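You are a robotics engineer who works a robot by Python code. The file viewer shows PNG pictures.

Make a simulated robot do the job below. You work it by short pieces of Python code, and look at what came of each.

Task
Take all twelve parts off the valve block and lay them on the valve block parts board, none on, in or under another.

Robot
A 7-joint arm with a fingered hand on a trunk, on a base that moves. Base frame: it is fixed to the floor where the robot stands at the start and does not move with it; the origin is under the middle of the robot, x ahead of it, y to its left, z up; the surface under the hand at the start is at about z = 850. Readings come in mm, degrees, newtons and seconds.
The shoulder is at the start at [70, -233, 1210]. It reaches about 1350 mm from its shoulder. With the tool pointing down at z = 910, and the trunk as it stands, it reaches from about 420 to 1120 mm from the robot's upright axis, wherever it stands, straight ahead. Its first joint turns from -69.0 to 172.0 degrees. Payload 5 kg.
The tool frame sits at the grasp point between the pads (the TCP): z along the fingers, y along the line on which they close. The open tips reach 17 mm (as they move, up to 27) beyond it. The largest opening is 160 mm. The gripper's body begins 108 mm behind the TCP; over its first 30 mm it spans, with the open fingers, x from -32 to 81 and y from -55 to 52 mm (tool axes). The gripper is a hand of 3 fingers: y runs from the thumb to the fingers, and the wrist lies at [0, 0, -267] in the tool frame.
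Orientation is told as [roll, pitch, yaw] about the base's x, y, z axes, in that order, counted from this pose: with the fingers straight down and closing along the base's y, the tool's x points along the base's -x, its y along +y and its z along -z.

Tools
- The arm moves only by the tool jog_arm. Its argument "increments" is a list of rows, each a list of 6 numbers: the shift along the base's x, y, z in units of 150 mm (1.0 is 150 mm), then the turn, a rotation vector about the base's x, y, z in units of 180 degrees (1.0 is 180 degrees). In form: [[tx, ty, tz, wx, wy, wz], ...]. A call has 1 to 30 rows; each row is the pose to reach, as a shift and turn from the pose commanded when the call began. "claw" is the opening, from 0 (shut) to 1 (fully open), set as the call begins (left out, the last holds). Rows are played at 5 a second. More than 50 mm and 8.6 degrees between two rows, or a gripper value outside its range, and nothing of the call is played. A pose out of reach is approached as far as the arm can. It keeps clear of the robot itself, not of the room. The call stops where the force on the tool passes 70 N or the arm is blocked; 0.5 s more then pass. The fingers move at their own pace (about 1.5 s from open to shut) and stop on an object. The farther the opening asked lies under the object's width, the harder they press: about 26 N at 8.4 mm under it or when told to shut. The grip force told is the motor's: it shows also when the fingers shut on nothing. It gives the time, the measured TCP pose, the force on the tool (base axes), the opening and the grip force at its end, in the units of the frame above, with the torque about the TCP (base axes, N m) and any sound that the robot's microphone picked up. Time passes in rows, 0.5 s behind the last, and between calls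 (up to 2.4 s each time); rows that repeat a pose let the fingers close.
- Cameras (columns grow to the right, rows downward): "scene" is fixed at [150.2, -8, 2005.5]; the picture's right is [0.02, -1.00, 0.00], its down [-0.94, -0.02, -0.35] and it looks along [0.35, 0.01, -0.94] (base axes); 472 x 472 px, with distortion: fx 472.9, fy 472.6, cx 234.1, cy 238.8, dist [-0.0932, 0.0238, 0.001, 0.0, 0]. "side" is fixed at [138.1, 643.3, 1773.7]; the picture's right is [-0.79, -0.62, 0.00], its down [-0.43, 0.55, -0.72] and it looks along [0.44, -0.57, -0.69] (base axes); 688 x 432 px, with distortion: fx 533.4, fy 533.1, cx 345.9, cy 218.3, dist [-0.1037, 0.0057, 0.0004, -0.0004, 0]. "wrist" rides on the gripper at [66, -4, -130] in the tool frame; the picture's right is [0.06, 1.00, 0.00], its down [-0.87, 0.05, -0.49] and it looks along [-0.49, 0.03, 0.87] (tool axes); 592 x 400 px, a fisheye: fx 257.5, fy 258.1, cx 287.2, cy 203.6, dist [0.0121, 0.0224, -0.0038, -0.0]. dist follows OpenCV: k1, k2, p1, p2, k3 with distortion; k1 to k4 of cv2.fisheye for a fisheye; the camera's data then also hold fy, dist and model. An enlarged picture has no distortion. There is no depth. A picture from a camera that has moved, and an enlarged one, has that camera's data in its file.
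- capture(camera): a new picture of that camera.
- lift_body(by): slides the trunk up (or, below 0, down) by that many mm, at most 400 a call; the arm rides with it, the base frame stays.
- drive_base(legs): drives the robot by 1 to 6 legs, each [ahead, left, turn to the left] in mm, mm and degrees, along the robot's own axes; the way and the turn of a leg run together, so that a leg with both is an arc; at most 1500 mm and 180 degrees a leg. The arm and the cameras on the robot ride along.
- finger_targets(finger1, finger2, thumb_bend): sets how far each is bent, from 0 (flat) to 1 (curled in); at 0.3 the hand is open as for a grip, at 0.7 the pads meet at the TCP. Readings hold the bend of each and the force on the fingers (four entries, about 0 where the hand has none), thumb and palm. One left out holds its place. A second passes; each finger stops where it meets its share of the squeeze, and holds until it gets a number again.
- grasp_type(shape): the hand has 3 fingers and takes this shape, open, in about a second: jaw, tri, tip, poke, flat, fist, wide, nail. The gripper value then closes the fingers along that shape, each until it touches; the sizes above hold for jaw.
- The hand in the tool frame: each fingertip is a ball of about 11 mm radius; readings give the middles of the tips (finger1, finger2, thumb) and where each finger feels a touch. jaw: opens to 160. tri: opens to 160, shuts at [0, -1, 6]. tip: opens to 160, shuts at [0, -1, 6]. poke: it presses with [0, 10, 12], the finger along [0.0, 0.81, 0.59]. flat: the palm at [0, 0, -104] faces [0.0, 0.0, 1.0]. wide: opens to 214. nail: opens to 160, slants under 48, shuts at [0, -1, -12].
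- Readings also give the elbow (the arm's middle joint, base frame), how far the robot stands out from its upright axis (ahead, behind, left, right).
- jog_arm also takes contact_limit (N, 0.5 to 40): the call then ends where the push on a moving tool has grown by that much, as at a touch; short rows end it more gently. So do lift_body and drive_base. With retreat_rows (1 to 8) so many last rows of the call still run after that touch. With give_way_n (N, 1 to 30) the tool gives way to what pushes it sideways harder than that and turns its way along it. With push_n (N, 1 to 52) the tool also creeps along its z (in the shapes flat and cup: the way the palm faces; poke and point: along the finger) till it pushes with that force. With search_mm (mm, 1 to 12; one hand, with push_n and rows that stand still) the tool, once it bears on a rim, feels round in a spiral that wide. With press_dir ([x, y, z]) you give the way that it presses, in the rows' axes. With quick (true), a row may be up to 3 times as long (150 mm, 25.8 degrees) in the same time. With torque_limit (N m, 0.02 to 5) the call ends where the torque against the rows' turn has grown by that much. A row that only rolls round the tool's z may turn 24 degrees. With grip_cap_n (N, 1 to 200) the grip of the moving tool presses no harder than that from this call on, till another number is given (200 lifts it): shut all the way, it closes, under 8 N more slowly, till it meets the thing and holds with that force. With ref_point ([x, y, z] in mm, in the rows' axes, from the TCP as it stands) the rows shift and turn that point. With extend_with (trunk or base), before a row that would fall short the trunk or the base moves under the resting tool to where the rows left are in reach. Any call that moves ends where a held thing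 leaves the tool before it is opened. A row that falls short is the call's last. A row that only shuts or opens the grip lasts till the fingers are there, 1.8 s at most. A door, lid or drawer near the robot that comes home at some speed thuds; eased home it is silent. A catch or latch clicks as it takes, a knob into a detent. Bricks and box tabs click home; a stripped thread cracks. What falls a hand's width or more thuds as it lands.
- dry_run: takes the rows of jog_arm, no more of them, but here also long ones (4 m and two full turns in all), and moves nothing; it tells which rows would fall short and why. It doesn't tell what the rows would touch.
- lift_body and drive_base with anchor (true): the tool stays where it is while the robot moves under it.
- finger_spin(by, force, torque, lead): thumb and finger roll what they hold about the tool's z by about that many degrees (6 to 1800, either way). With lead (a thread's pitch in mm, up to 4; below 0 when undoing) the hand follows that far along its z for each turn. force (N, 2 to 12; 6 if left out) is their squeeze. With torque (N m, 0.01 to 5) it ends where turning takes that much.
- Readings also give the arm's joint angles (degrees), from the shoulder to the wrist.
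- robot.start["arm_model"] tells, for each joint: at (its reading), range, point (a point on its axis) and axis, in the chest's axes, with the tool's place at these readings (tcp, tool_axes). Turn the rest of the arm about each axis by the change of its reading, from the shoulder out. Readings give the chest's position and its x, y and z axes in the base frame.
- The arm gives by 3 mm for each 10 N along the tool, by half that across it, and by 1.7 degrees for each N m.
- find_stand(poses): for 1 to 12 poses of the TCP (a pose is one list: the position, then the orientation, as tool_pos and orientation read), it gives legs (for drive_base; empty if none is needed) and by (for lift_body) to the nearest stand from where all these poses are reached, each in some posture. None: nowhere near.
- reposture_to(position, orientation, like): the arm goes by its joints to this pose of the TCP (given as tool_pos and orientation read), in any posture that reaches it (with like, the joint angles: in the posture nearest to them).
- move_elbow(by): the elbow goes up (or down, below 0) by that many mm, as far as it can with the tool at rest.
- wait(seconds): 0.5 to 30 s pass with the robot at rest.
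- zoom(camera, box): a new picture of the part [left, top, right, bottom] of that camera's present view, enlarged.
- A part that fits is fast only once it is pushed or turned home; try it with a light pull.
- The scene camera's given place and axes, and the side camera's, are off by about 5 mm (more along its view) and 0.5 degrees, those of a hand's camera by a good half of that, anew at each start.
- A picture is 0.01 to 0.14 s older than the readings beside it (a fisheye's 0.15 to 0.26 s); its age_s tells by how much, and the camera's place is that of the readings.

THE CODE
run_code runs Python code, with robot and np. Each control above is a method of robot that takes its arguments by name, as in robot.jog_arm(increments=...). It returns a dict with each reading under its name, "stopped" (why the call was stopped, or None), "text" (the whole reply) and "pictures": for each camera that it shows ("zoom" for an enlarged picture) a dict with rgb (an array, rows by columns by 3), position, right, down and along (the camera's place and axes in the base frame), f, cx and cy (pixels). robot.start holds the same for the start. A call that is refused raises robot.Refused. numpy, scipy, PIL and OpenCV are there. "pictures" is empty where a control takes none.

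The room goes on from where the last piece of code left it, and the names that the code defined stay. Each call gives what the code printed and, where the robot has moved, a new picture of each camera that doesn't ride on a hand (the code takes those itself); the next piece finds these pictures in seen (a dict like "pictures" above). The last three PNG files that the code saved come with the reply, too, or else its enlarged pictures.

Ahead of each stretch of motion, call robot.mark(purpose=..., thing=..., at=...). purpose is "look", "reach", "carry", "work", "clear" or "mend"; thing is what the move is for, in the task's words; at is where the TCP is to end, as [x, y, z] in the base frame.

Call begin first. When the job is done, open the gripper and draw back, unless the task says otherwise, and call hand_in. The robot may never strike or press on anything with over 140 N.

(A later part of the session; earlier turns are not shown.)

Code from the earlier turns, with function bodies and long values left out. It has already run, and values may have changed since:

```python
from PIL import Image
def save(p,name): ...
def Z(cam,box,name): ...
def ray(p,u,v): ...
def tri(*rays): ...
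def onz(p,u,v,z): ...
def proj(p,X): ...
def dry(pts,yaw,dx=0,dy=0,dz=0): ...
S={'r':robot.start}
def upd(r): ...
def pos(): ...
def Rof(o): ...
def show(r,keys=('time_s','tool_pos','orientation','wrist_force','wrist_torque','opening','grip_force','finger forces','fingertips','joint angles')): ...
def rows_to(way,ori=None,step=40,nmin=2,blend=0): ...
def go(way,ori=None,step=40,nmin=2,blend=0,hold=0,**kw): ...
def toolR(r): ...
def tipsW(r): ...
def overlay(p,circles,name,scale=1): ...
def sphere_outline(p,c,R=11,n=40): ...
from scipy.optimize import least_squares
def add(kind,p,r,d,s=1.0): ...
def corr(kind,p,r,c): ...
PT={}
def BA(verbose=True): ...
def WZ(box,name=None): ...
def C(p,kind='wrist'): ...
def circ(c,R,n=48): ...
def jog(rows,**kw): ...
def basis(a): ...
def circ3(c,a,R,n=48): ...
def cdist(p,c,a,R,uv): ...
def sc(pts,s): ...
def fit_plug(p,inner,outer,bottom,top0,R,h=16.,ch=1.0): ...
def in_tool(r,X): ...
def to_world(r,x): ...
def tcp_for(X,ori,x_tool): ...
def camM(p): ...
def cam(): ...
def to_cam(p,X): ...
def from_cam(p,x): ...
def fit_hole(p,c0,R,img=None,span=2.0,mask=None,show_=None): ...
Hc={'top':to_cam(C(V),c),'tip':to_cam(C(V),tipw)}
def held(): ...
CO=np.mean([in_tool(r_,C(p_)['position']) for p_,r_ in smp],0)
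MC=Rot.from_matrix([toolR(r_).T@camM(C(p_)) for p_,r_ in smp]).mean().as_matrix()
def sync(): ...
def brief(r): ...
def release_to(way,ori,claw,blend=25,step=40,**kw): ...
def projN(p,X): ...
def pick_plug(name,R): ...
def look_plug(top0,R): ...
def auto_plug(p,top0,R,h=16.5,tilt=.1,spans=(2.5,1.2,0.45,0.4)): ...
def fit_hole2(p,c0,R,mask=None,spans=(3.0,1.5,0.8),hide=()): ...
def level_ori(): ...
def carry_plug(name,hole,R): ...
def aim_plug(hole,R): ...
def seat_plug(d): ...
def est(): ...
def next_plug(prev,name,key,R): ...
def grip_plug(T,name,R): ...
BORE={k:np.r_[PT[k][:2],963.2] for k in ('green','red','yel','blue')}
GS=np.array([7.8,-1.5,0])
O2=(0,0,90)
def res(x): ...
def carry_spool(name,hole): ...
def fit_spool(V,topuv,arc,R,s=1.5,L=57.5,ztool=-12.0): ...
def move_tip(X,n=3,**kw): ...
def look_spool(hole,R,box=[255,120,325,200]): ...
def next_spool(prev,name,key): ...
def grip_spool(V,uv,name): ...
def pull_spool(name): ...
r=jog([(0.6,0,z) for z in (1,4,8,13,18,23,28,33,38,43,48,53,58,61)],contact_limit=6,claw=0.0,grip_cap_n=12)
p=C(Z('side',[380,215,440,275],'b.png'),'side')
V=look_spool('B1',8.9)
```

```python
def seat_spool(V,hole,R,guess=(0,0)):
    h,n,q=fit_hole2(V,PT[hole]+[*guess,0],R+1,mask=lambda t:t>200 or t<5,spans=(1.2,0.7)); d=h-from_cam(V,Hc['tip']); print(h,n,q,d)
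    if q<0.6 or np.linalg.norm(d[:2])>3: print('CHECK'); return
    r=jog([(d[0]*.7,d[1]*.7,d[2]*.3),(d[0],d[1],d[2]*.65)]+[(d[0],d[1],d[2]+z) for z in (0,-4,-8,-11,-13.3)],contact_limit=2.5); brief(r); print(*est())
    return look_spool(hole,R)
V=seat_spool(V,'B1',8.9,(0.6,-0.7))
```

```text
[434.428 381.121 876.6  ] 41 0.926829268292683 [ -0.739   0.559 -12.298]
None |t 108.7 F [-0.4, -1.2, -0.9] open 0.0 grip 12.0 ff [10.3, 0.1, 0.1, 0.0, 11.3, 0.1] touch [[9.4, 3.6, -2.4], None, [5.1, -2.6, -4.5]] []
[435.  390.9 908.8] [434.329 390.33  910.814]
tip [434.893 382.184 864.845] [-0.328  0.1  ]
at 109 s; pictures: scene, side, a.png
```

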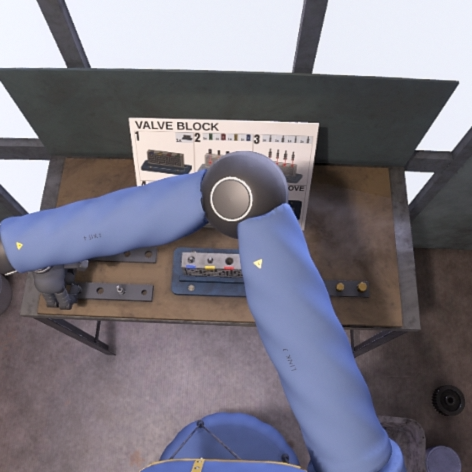

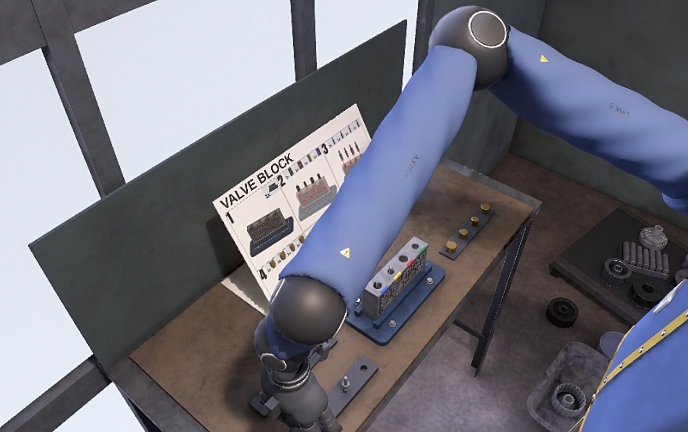

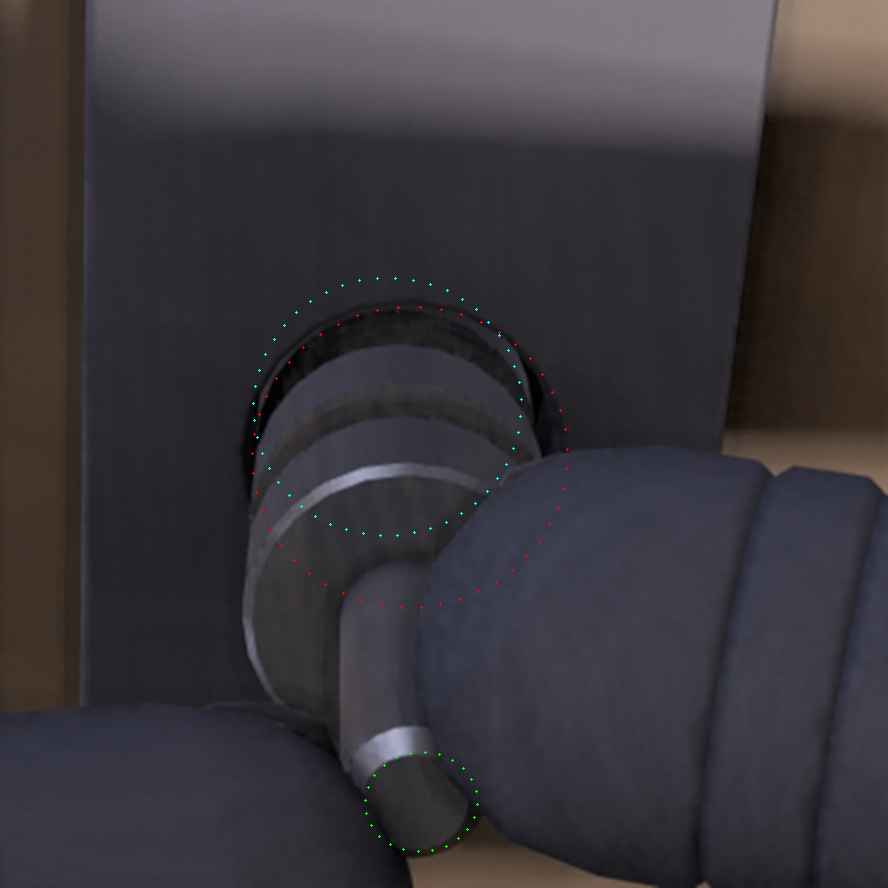

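```python
def next_spool(prev,name,key):
    T=tcp_for(BORE[key],O2,GS)
    robot.mark(purpose='clear',thing='spool from the %s mark'%prev,at=list(map(float,pos()+[0,0,25])))
    r=jog([(0,0,0),(0,0,8),(0,0,25)],claw=0.08); brief(r); sync(); p0=pos()
    robot.mark(purpose='reach',thing='spool at the %s mark'%name,at=list(map(float,T-[0,0,2])))
    r=go([(p0[0]+10,max(p0[1]-50,190),985),(485,max(T[1]+30,120),1003),(T[0],T[1],1000),T+[0,0,15]],ori=O2,blend=16); brief(r); print(*est())
    V=C(WZ([235,140,345,250])); overlay(V,[(circ(BORE[key]+[0,0,12],2.7,24),(0,255,0))],'a.png',1.5)
    return r,V
r,V=next_spool('red','yellow','yel')
B=C(WZ([262,80,312,130])); Bred=B
B2=dict(B); B2['rgb']=(255*np.clip(np.asarray(B['rgb'])/255.*2.0,0,1)**0.6).astype('uint8'); save(B2,'b.png')
p=C(Z('side',[280,350,385,432],'c.png'),'side')
```

```text
None |t 110.6 F [0.4, -0.9, -0.4] open 12.9 grip 0.0 ff [0.0, 0.0, 0.1, 0.0, 0.0, 0.0] touch None []
None |t 114.4 F [0.4, 1.1, 0.0] open 12.9 grip 0.0 ff [0.0, 0.0, 0.1, 0.1, 0.0, 0.0] touch None []
[491.8  61.3 975.3] [491.673  61.198 976.032]
at 114 s; pictures: scene, side, a.png, b.png, c.png
```

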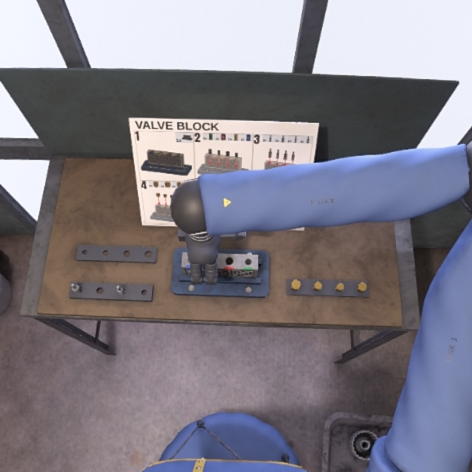

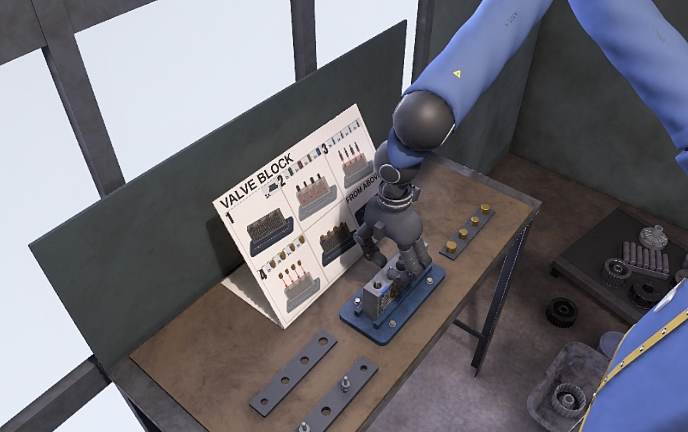

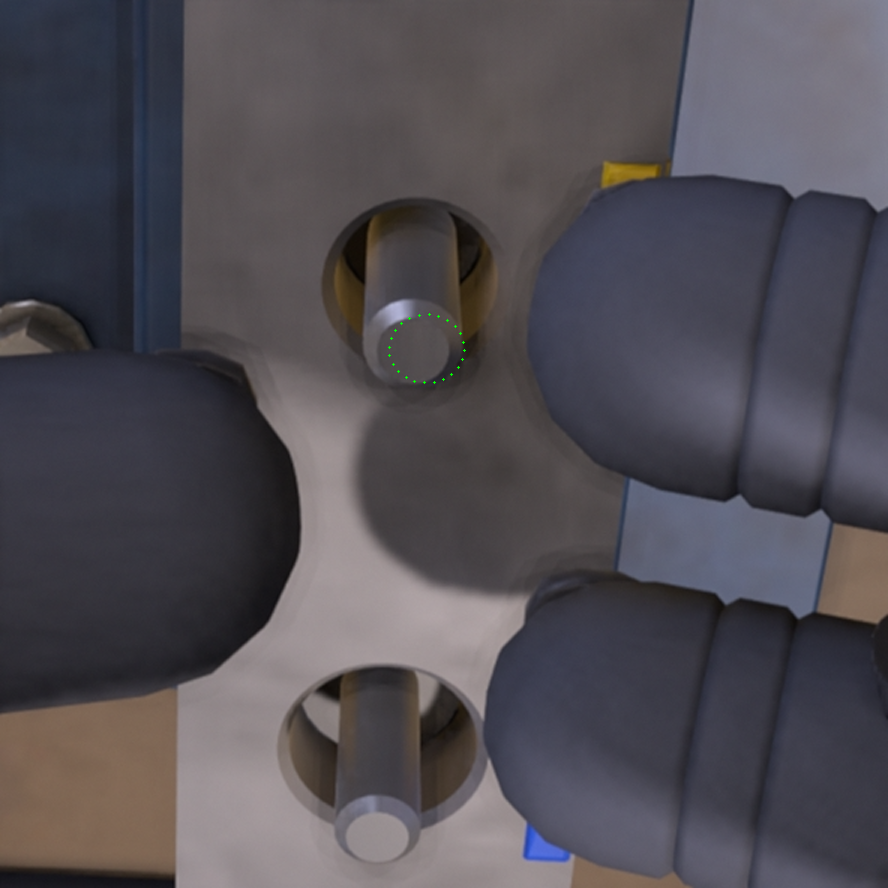

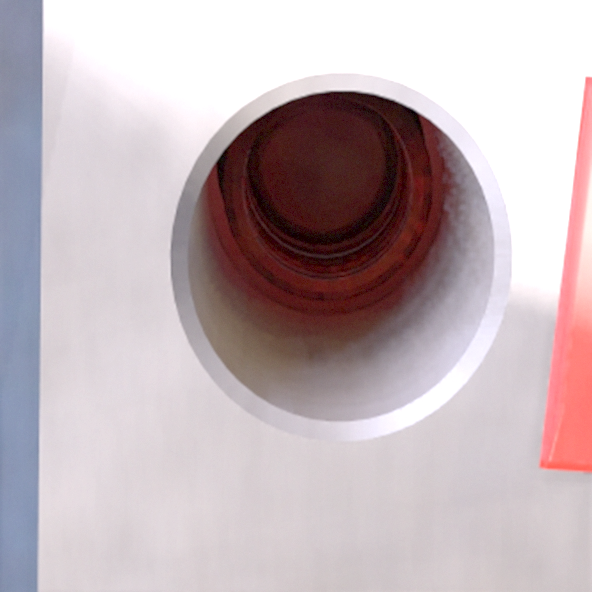

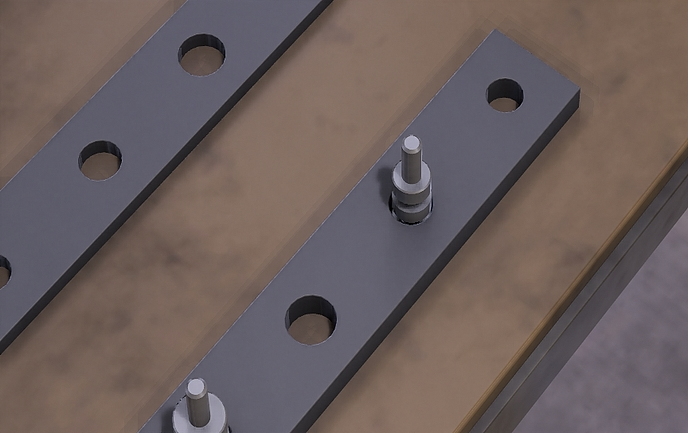

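```python
GS=np.array([7.8,-0.6,0])
def pull_spool(name):
    r=jog([(0,0,0)]*4,claw=0.0,grip_cap_n=13); brief(r)
    if min(r['finger forces'][0],r['finger forces'][4])<2: print('CHECK'); return False
    robot.mark(purpose='carry',thing='spool from the %s mark'%name,at=list(map(float,pos()+[0,0,64])))
    r=jog([(0,0,z) for z in (2,5,9,14,19,24,29,34,39,44,49,54,59,64)],contact_limit=6); brief(r); print(*est())
    return r['stopped'] is None
r=grip_spool(V,(414,349),'yellow')
im=Image.open('a.png'); im.resize((592,592)).save('c.png')
ok=pull_spool('yellow')
V=C(WZ([255,120,325,200])); overlay(V,[],'a.png',1.5)
p=C(Z('side',[368,228,428,288],'b.png'),'side')
```

```text
[492.406  53.563 975.366] [ 7.633 -0.732  0.686]
[ 0.133  0.165 -0.666] -15.06591751302983
stopped in row 6: the force on the tool changed by as much as was asked; the commanded pose now lies on the row's line, as far along as the tool got |t 116.0 F [-0.3, -0.5, -0.1] open 13.5 grip 0.0 ff [0.5, 0.1, 0.0, 0.0, 0.1, 0.0] touch [[14.7, 16.5, -0.9], None, None] []
[490.4  61.  961.6] [491.187  60.728 961.851]
None |t 117.4 F [-0.6, 0.0, 0.7] open 0.0 grip 5.6 ff [4.4, 0.1, 0.0, 0.0, 4.2, 0.0] touch [[9.4, 2.7, -5.5], None, [7.0, -4.0, -5.7]] []
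None |t 120.6 F [-0.3, -0.3, -0.2] open 0.0 grip 6.0 ff [3.3, 0.1, 0.1, 0.1, 3.4, 0.1] touch [[9.5, 1.6, -8.4], None, [6.2, -2.7, -9.1]] []
[ 490.7   61.1 1026.1] [ 489.712   60.894 1025.883]
at 121 s; pictures: scene, side, c.png, a.png, b.png
```

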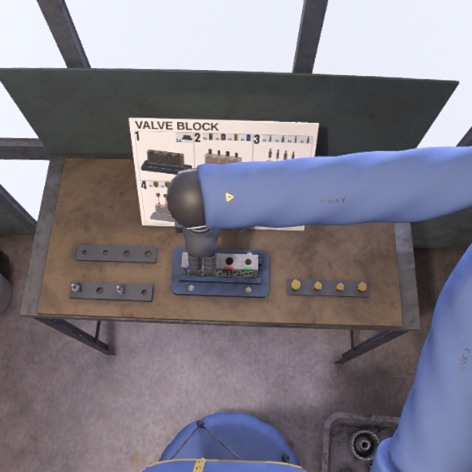

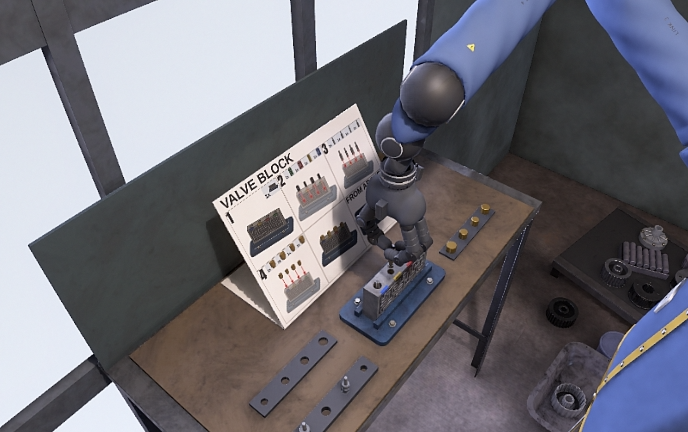

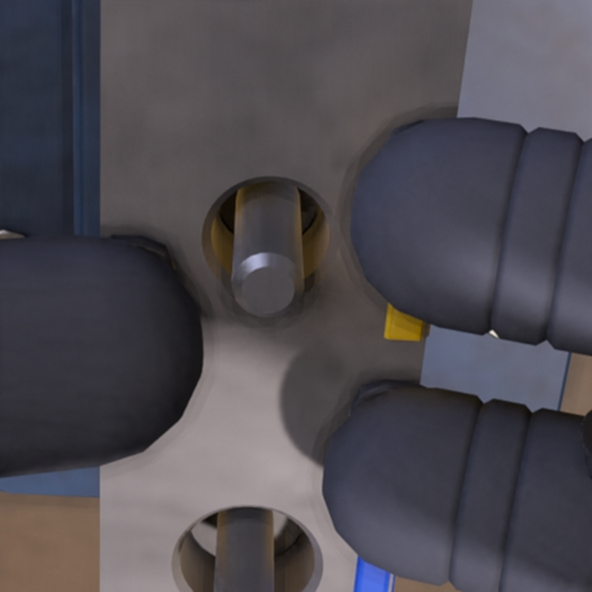

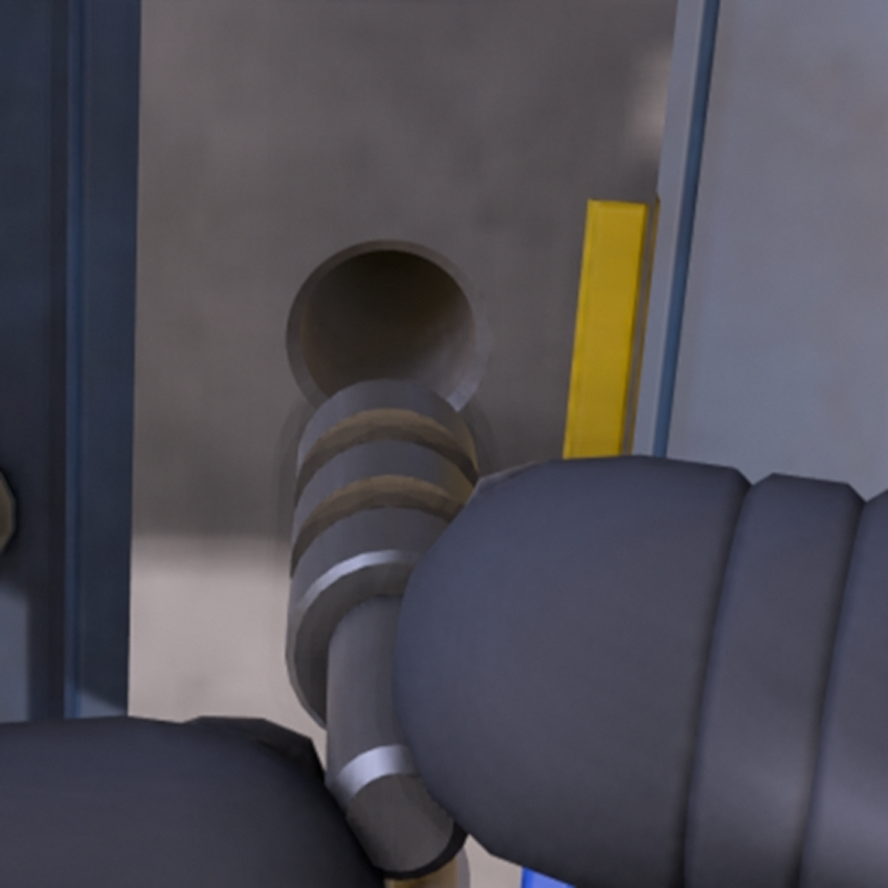

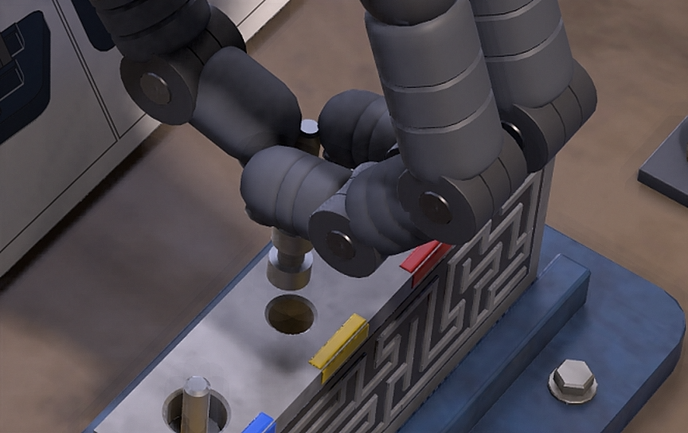

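```python
print(in_tool(S['r'],tri(ray(p,309,126),ray(V,403/1.5,824/1.5))[0]))
top,b,a=fit_spool(V,(403,824),[(299,445),(308,420),(328,397),(355,383),(385,378),(415,382),(443,396),(465,422)],5.9)
def carry_spool(name,hole,**kw):
    o=level_ori(); T=tcp_for(PT[hole]+[0,0,14],o,CO+MC@Hc['tip']); print(o,T); p0=pos()
    robot.mark(purpose='carry',thing='spool from the %s mark'%name,at=list(map(float,T-[0,0,27])))
    r=go([p0+[-6,3,10],(455,max(p0[1]+50,90),p0[2]+10),(T[0],T[1],T[2]+55),T],ori=o,step=28,blend=18,**kw); brief(r); print(*est())
carry_spool('yellow','B4',claw=0.0,grip_cap_n=18)
V=look_spool('B4',5.9)
```

```text
[  7.425  -0.961 -13.349]
top [ 490.443   54.067 1037.899] bottom [491.221  56.556 980.458] tilt [-0.776 -2.482] res 0.0898844163946686
[ 0.946  2.601 90.   ] [431.716 222.882 936.325]
None |t 123.5 F [1.2, -0.1, 0.0] open 0.0 grip 7.8 ff [5.6, 0.0, 0.0, 0.0, 5.9, 0.0] touch [[8.6, 3.4, -10.2], None, [5.4, -2.8, -11.2]] []
[432.8 224.4 935.6] [432.539 225.21  936.628]
tip [433.377 219.35  890.857] [ 0.076 -0.551]
at 123 s; pictures: scene, side, a.png
```

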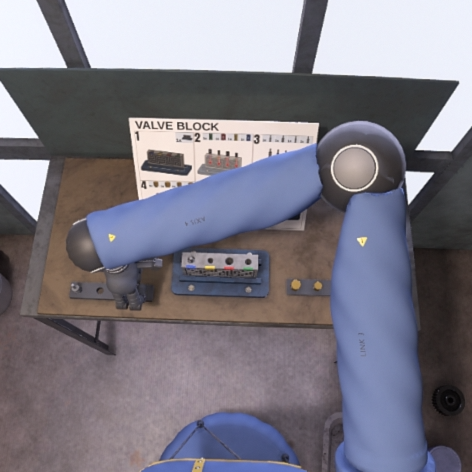

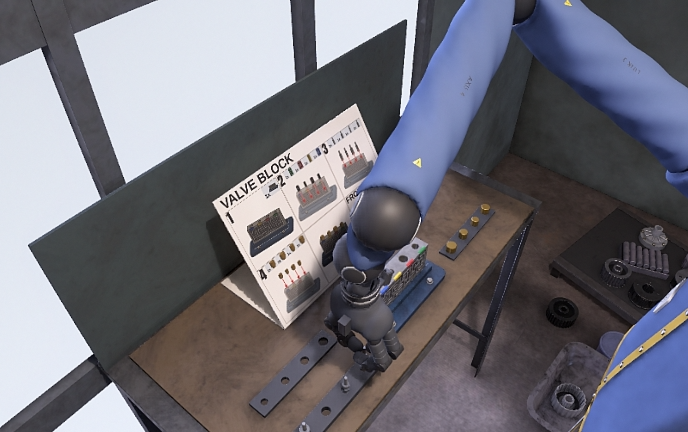

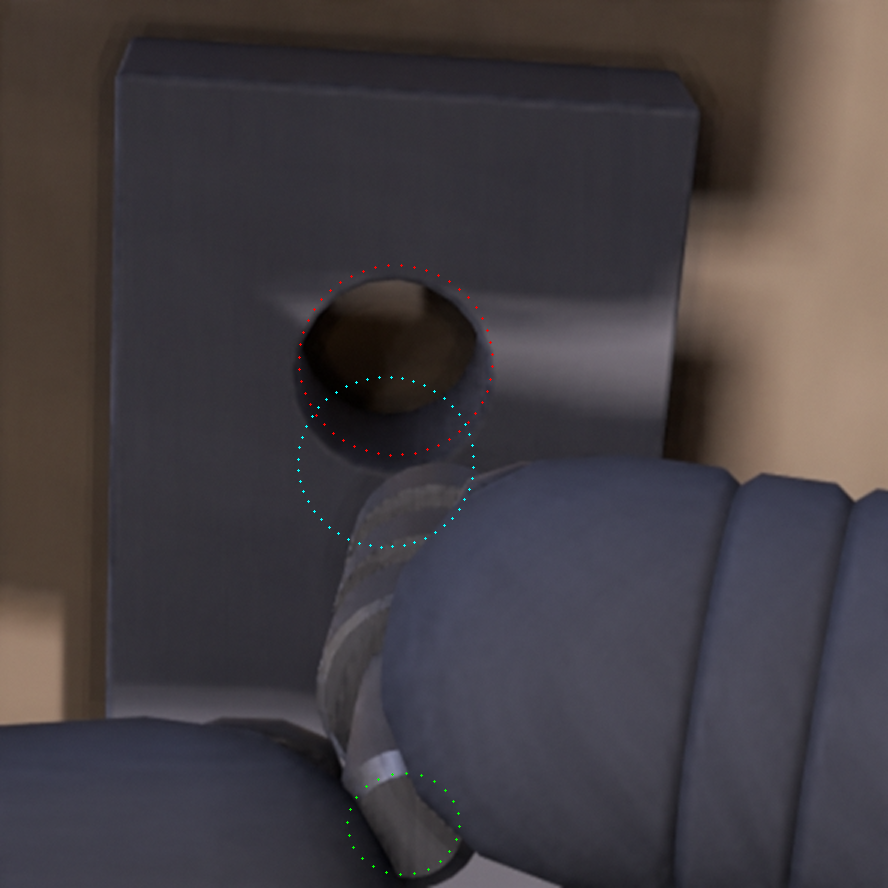

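```python
V=C(WZ([255,130,325,210])); V_=dict(V); V_['rgb']=(255*np.clip(np.asarray(V['rgb'])/255.*1.8,0,1)**0.8).astype('uint8'); overlay(V_,[],'a.png',1.5)
p=C(Z('side',[345,335,395,385],'b.png'),'side')
q=C(Z('scene',[105,270,165,325],'c.png'),'scene')
```

```text
at 123 s; pictures: a.png, b.png, c.png
```

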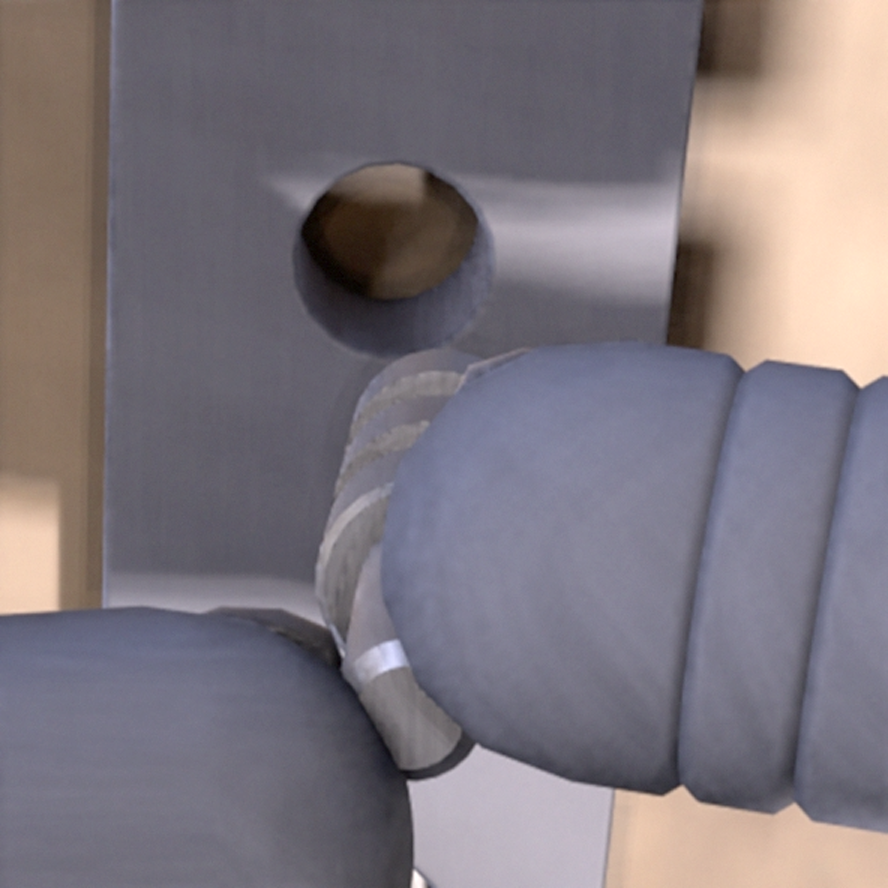

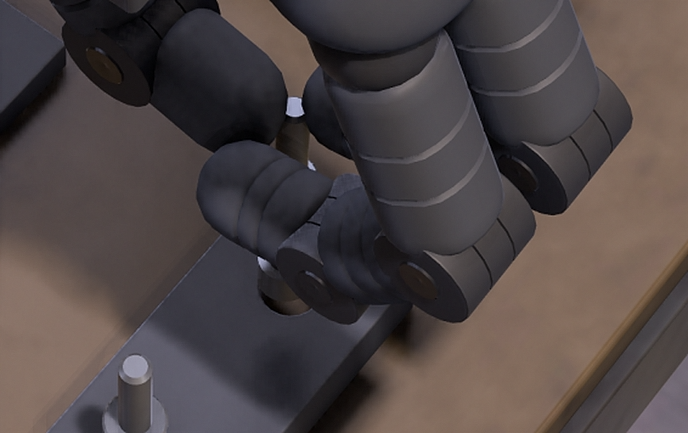

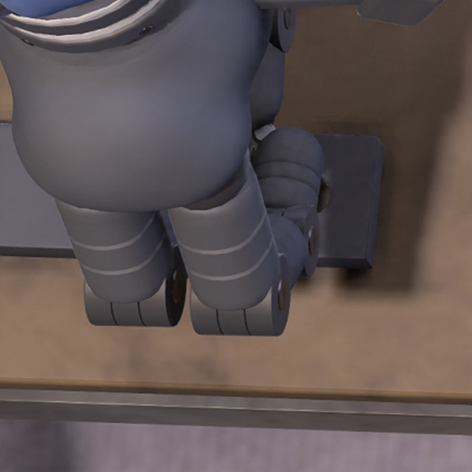

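```python
X=tri(ray(p,294.5,106),ray(V,408/1.5,717/1.5)); print(X,in_tool(S['r'],X[0]))
zt=in_tool(S['r'],X[0])[2]
top,b,a=fit_spool(V,(408,717),[(353,418),(363,393),(383,370),(408,354),(440,348),(465,353)],5.9,ztool=zt)
h,n,q=fit_hole2(V,PT['B4']+[0.2,0.8,0],6.9,spans=(1.2,0.7)); print(h,n,q)
overlay(V_,[(circ(h,6.9),(255,0,0)),(circ3(top,a,2.7,24),(0,255,0)),(circ3(b,a,5.9),(0,255,255)),(circ3(top-a*21,a,5.9),(255,255,0))],'a.png',1.5)
print(level_ori())
```

```text
(array([432.981, 217.836, 950.808]), [np.float64(0.3529109727913711), np.float64(0.3529109727915006)]) [  7.877  -0.192 -13.913]
top [433.314 217.987 950.791] bottom [435.298 216.064 893.357] tilt [-1.979  1.918] res 1.7055042490157293
[432.762 217.748 876.614] 90 0.7444444444444445
[ 2.998  0.132 90.   ]
at 123 s; pictures: a.png
```

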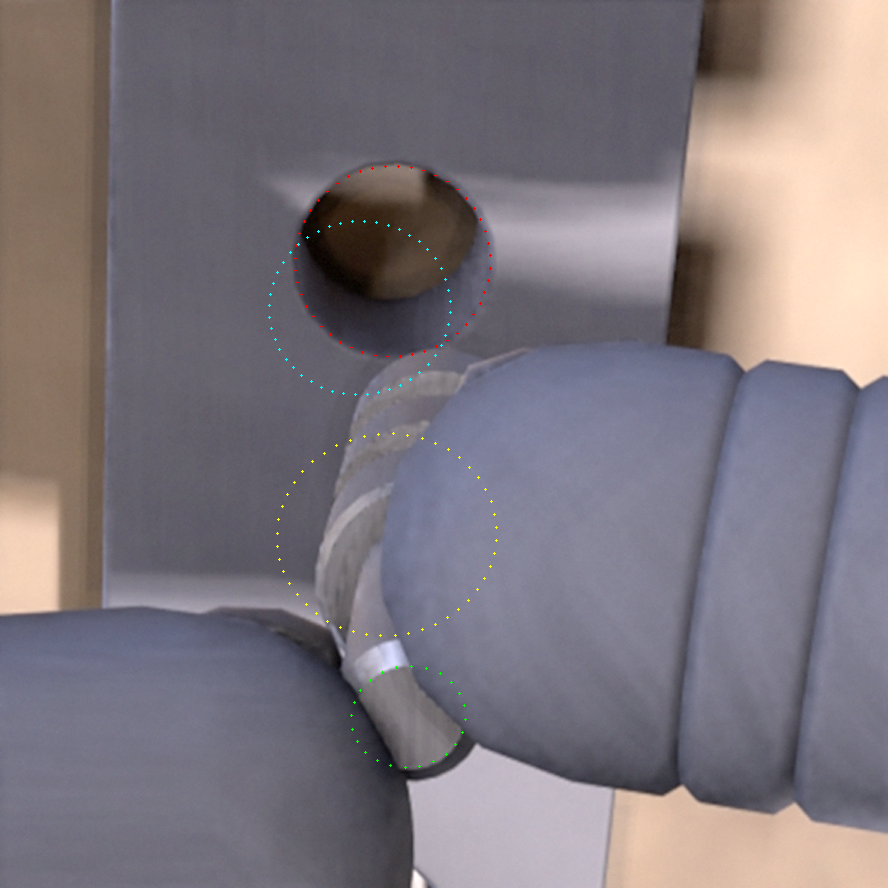

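```python
def fit_spool(V,topuv,arc,R,s=1.5,L=57.5,ztool=-12.0):
    z=to_world(S['r'],[7.3,0,ztool])[2]
    (u,v),=sc([topuv],s); top=onz(V,u,v,z); arc=sc(arc,s)
    ap=min(arc,key=lambda x:x[1]); b0=onz(V,*ap,z-L)+[0,R,0]
    def res(x):
        a=np.r_[x,1.]; a/=np.linalg.norm(a); return cdist(V,top-a*L,a,R,arc)
    so=least_squares(res,(top-b0)[:2]/L); a=np.r_[so.x,1.]; a/=np.linalg.norm(a); b=top-a*L
    Hc['top']=to_cam(V,top); Hc['tip']=to_cam(V,b-a*.5)
    print('top',top,'bottom',b,'tilt',np.degrees(so.x),'res',np.abs(so.fun).max()); return top,b,a
top,b,a=fit_spool(V,(408,717),[(353,418),(363,393),(383,370),(408,354),(440,348),(465,353)],5.9,ztool=-13.5)
overlay(V_,[(circ(h,6.9),(255,0,0)),(circ3(top,a,2.7,24),(0,255,0)),(circ3(b,a,5.9),(0,255,255)),(circ3(top-a*21,a,5.9),(255,255,0))],'a.png',1.5)
overlay(p,[(circ(h,6.9),(255,0,0)),(circ3(top,a,2.7,24),(0,255,0)),(circ3(b,a,5.9),(0,255,255)),(circ3(top-a*21,a,5.9),(255,255,0))],'b.png',1.5)
print(level_ori())
```

```text
top [433.293 218.183 950.378] bottom [429.501 224.55  893.358] tilt [ 3.81  -6.398] res 0.05167444807592059
[-2.798  8.404 90.   ]
at 123 s; pictures: a.png, b.png
```

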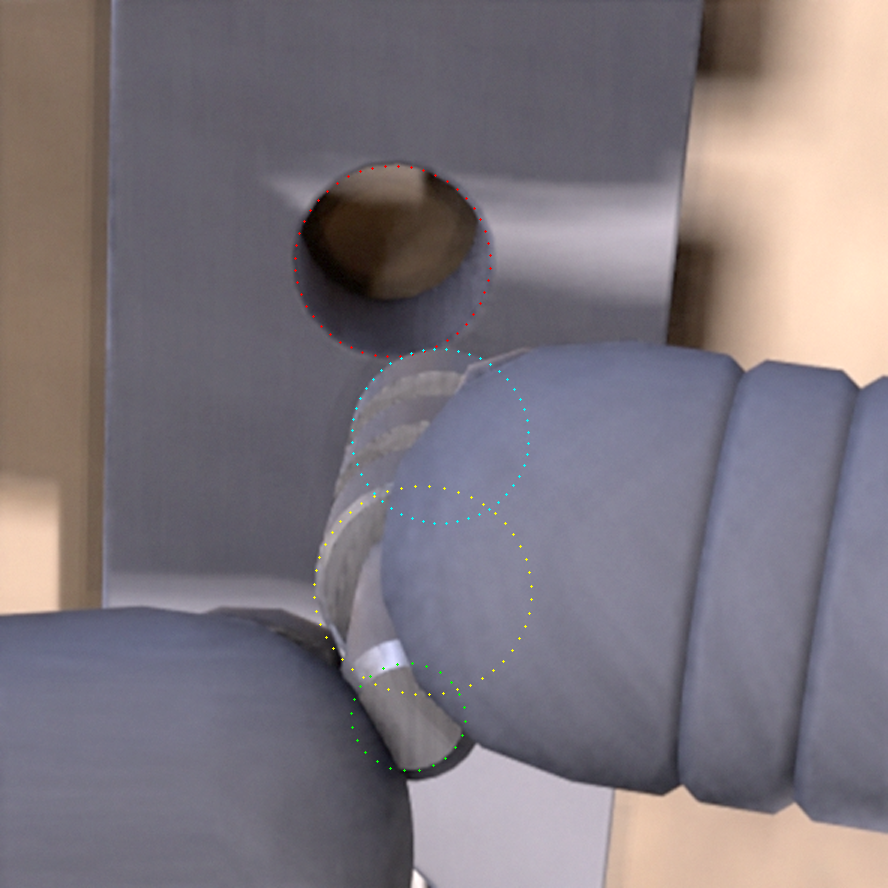

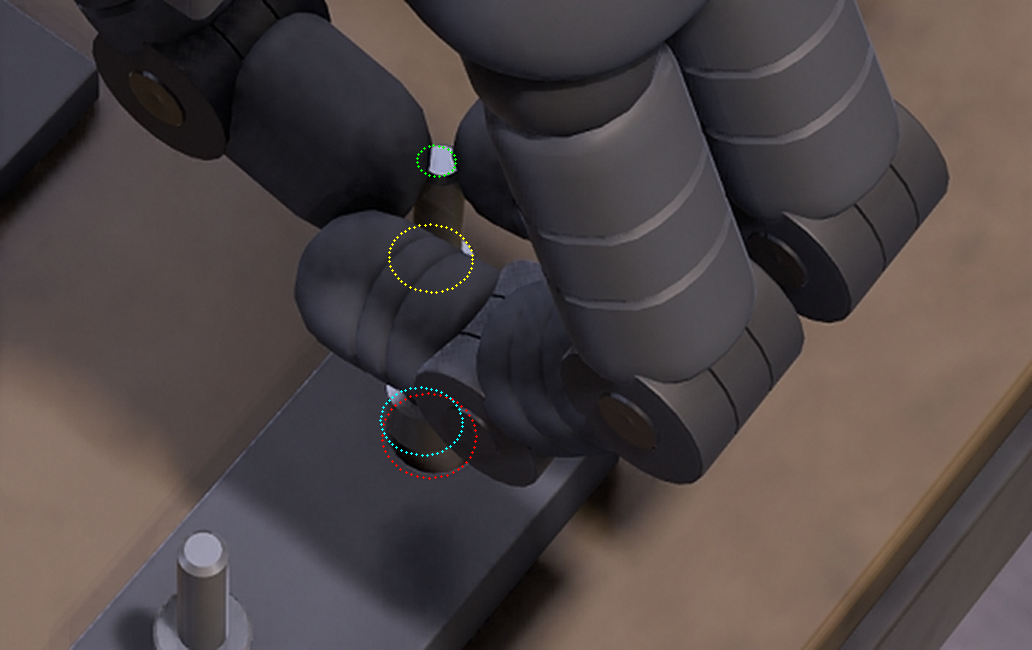

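```python
r=move_tip(h+[0,0,6],n=5); brief(r); print(*est())
V=look_spool('B4',5.9,[255,130,325,210])
```

```text
None |t 124.7 F [0.0, -0.1, -0.3] open 0.0 grip 8.4 ff [5.4, 0.1, 0.0, 0.1, 5.7, 0.0] touch [[8.7, 3.4, -10.7], None, [4.9, -3.1, -11.1]] []
[433.5 221.7 926.3] [432.689 221.465 926.436]
tip [432.673 215.804 882.925] [-0.176  0.265]
at 125 s; pictures: scene, side, a.png
```

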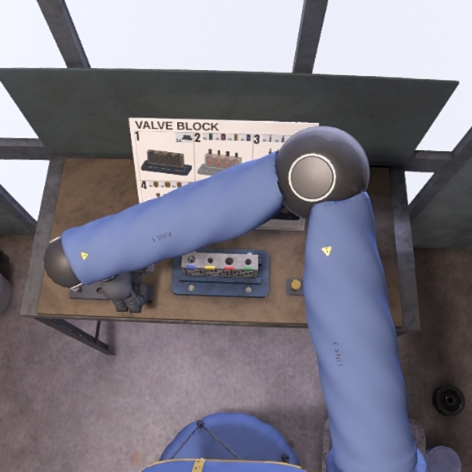

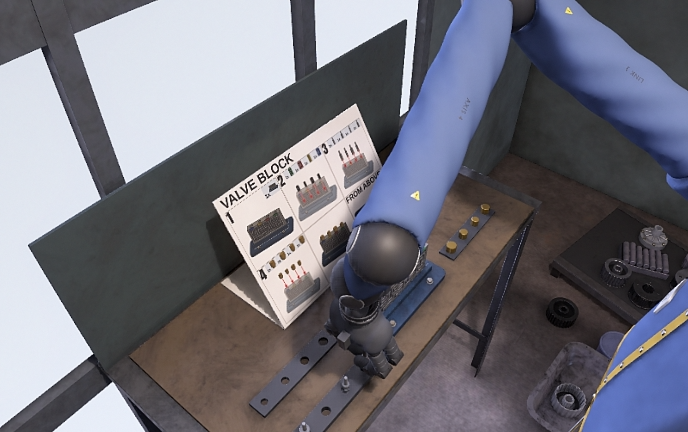

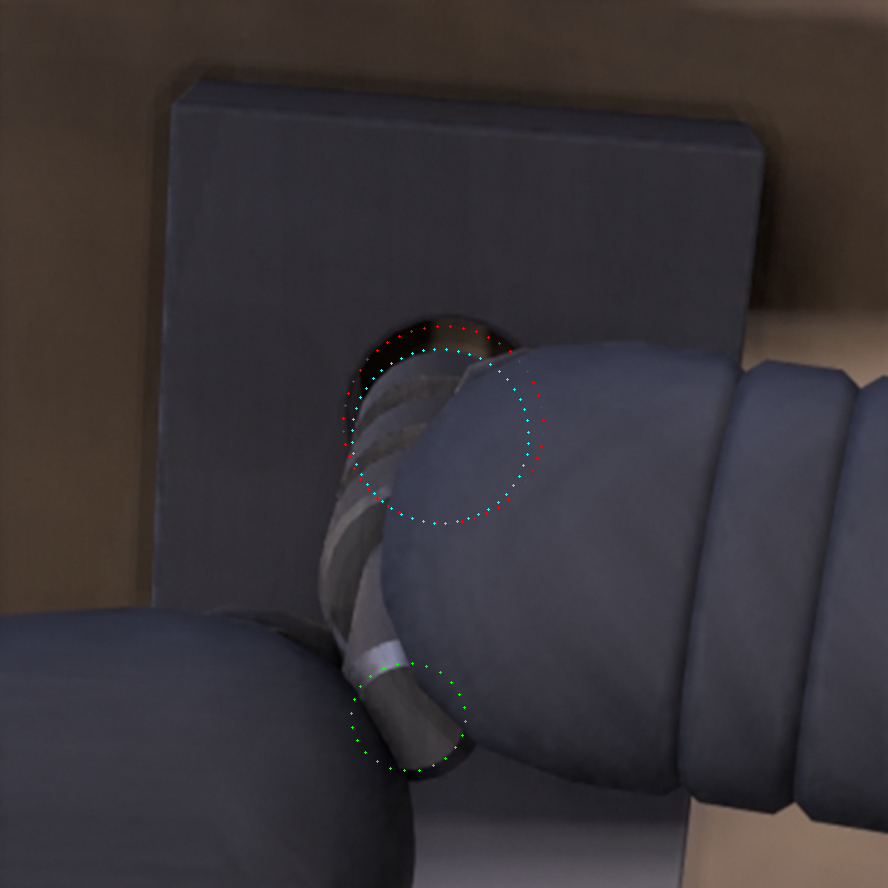

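```python
r=jog([(-0.1,-0.1,z) for z in (-2.5,-6,-10,-14,-17,-19.3)],contact_limit=2); brief(r); print(*est())
V=look_spool('B4',5.9,[255,130,325,210])
```

```text
None |t 126.8 F [-0.6, -0.6, -1.0] open 0.0 grip 8.2 ff [6.6, 0.1, 0.1, 0.1, 6.8, 0.0] touch [[8.7, 2.7, -11.3], None, [4.0, -2.9, -11.1]] []
[433.9 221.6 906.2] [433.257 222.108 906.783]
tip [433.21  216.493 863.266] [-0.142  0.205]
at 127 s; pictures: scene, side, a.png
```

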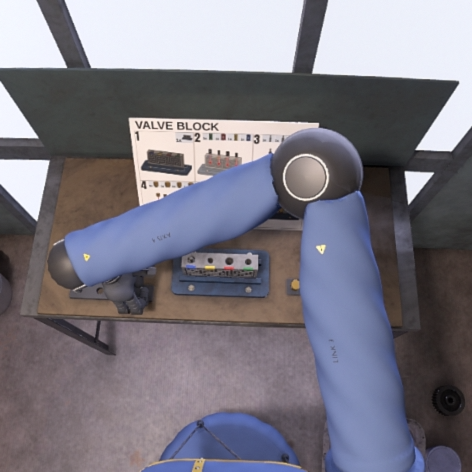

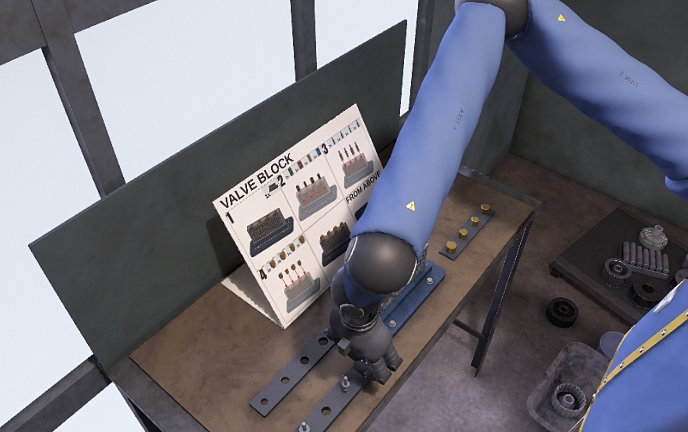

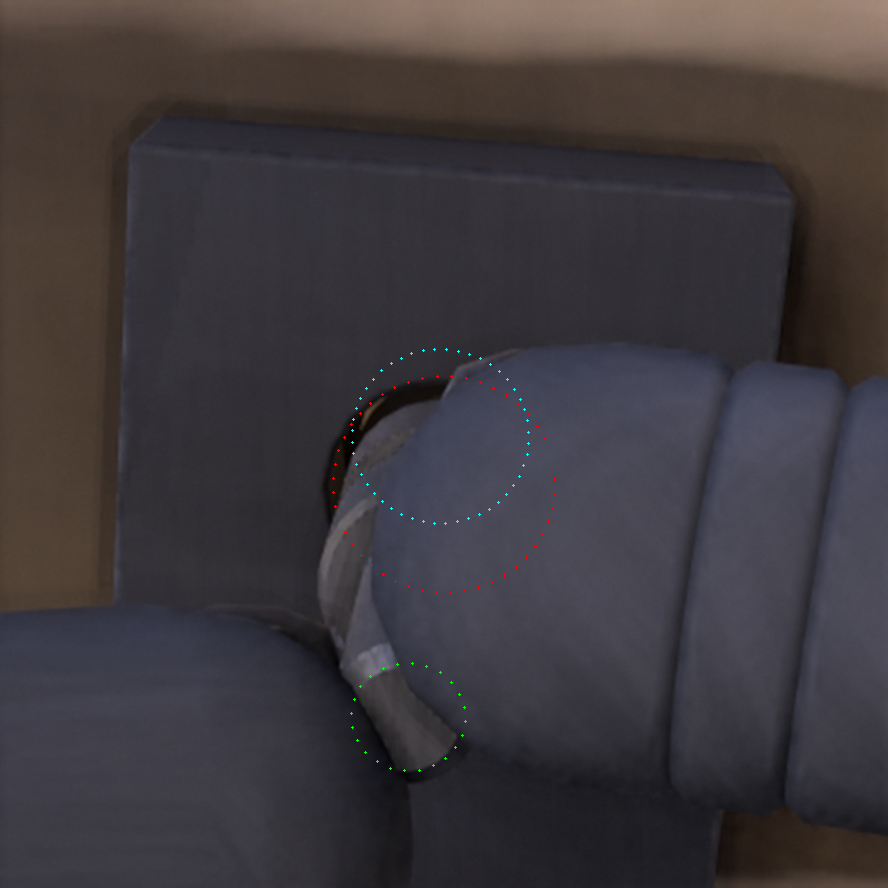

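```python
r,V=next_spool('yellow','blue','blue')
B=C(WZ([262,80,312,130])); Byel=B
B2=dict(B); B2['rgb']=(255*np.clip(np.asarray(B['rgb'])/255.*2.0,0,1)**0.6).astype('uint8'); save(B2,'b.png')
p=C(Z('side',[280,345,390,432],'c.png'),'side')
```

```text
None |t 128.6 F [-0.3, -0.1, 0.0] open 11.9 grip 0.0 ff [0.0, 0.0, 0.0, 0.1, 0.0, 0.0] touch None []
None |t 130.2 F [-0.4, 0.6, -1.0] open 11.9 grip 0.1 ff [0.0, 0.0, 0.0, 0.0, 0.1, 0.0] touch None []
[490.7 105.4 976.7] [490.711 104.073 977.854]
at 130 s; pictures: scene, side, a.png, b.png, c.png
```

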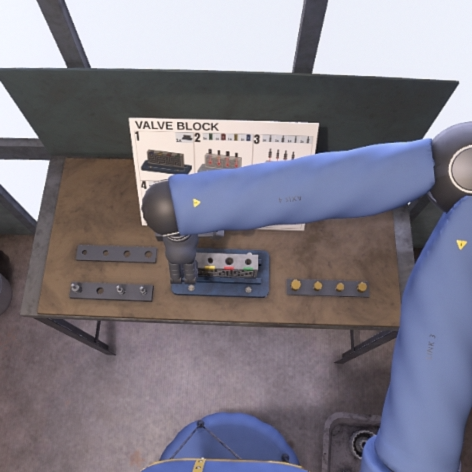

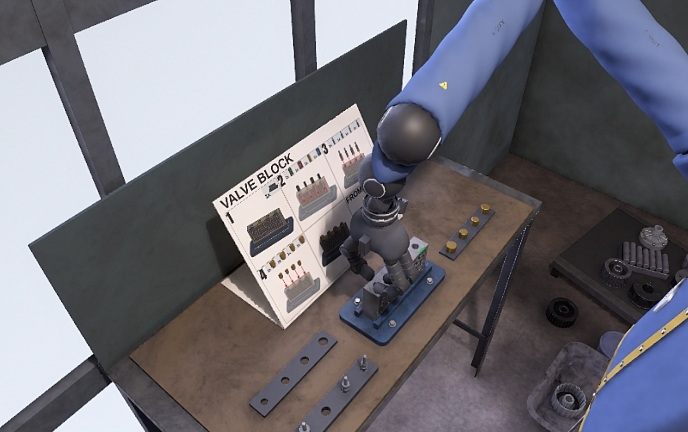

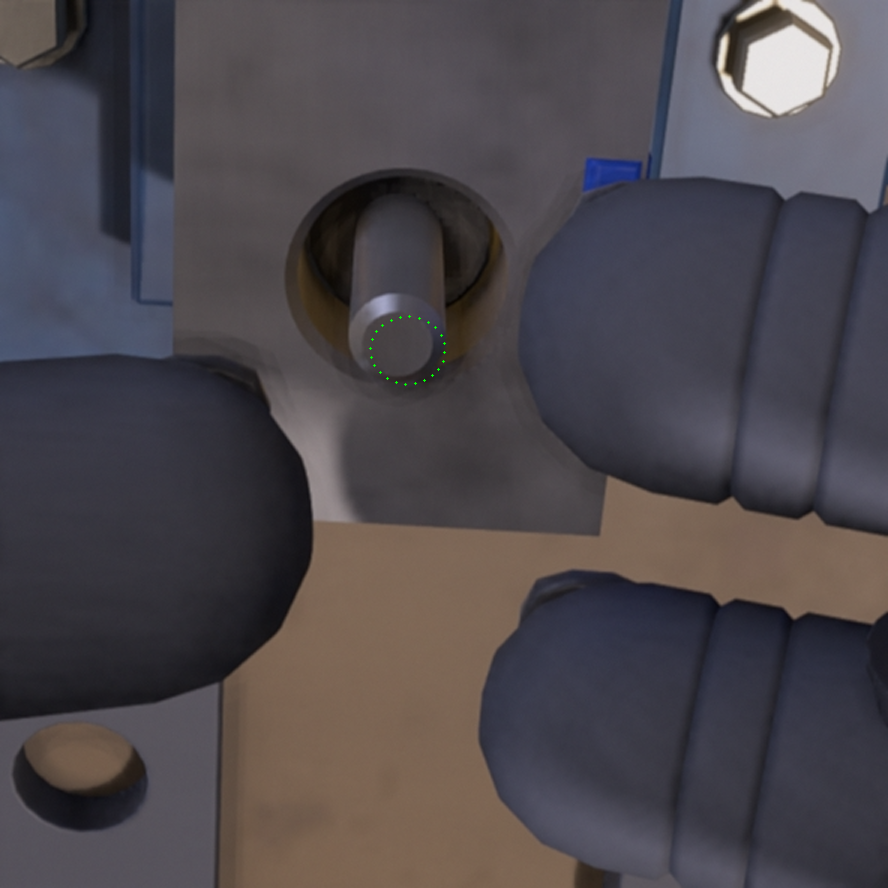

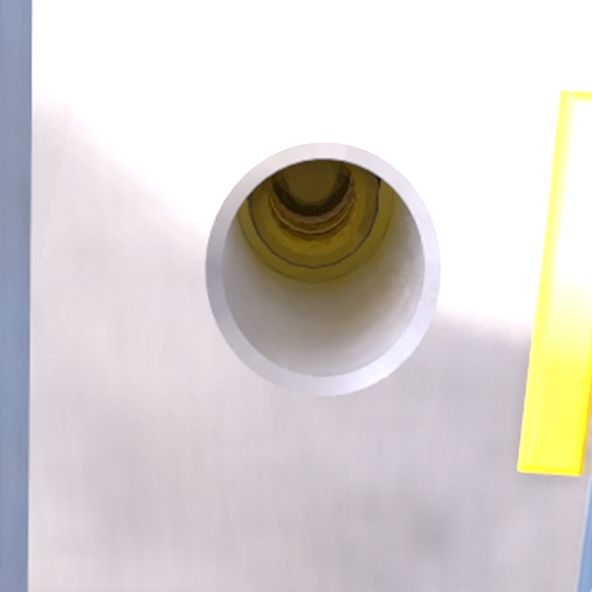

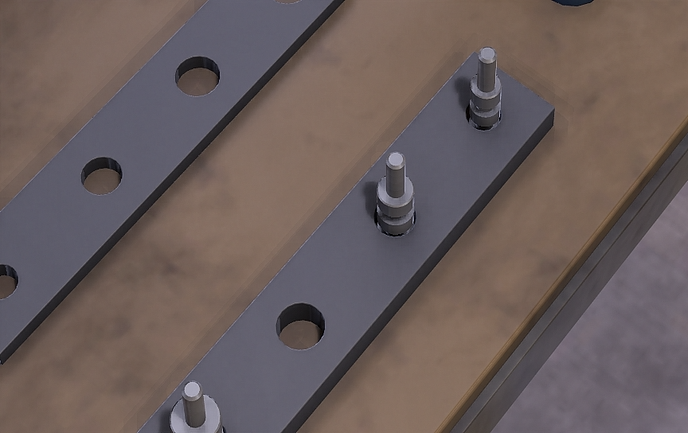

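```python
GS=np.array([8.0,-1.0,0])
r=grip_spool(V,(397,343),'blue')
im=Image.open('a.png'); im.resize((592,592)).save('c.png')
r=jog([(0,0,0)]*4,claw=0.0,grip_cap_n=18); brief(r)
if min(r['finger forces'][0],r['finger forces'][4])>2:
    cap=12 if r['finger forces'][4]>9 else 18
    robot.mark(purpose='carry',thing='spool from the blue mark',at=list(map(float,pos()+[0,0,64])))
    r=jog([(0.3,0,z) for z in (2,5,9,14,19,24,29,34,39,44,49,54,59,64)],contact_limit=6,claw=0.0,grip_cap_n=cap); brief(r); print(*est())
V=C(WZ([255,120,325,200])); overlay(V,[],'a.png',1.5)
p=C(Z('side',[352,240,412,300],'b.png'),'side')
```

```text
[492.653  96.778 975.577] [ 7.284 -1.942  2.317]
[ 0.943  0.704 -2.277] -16.6772347144057
stopped in row 6: the force on the tool changed by as much as was asked; the commanded pose now lies on the row's line, as far along as the tool got |t 132.2 F [0.8, 0.0, 0.2] open 12.5 grip 0.1 ff [0.8, 0.0, 0.1, 0.1, 0.0, 0.1] touch [[14.5, 16.4, -1.9], None, None] []
[492.7 106.1 960.1] [493.648 105.594 960.902]
None |t 133.5 F [0.8, 0.2, 1.8] open 0.0 grip 18.2 ff [12.8, 0.0, 0.0, 0.1, 11.7, 0.0] touch [[10.4, 5.5, -4.0], None, [5.9, -1.9, -4.9]] []
None |t 136.7 F [0.0, -0.6, -0.6] open 0.0 grip 12.2 ff [7.9, 0.0, 0.0, 0.0, 9.1, 0.0] touch [[8.8, 4.1, -9.2], None, [1.9, -1.6, -10.9]] []
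[ 493.1  106.7 1023.9] [ 492.621  104.627 1025.76 ]
at 137 s; pictures: scene, side, c.png, a.png, b.png
```

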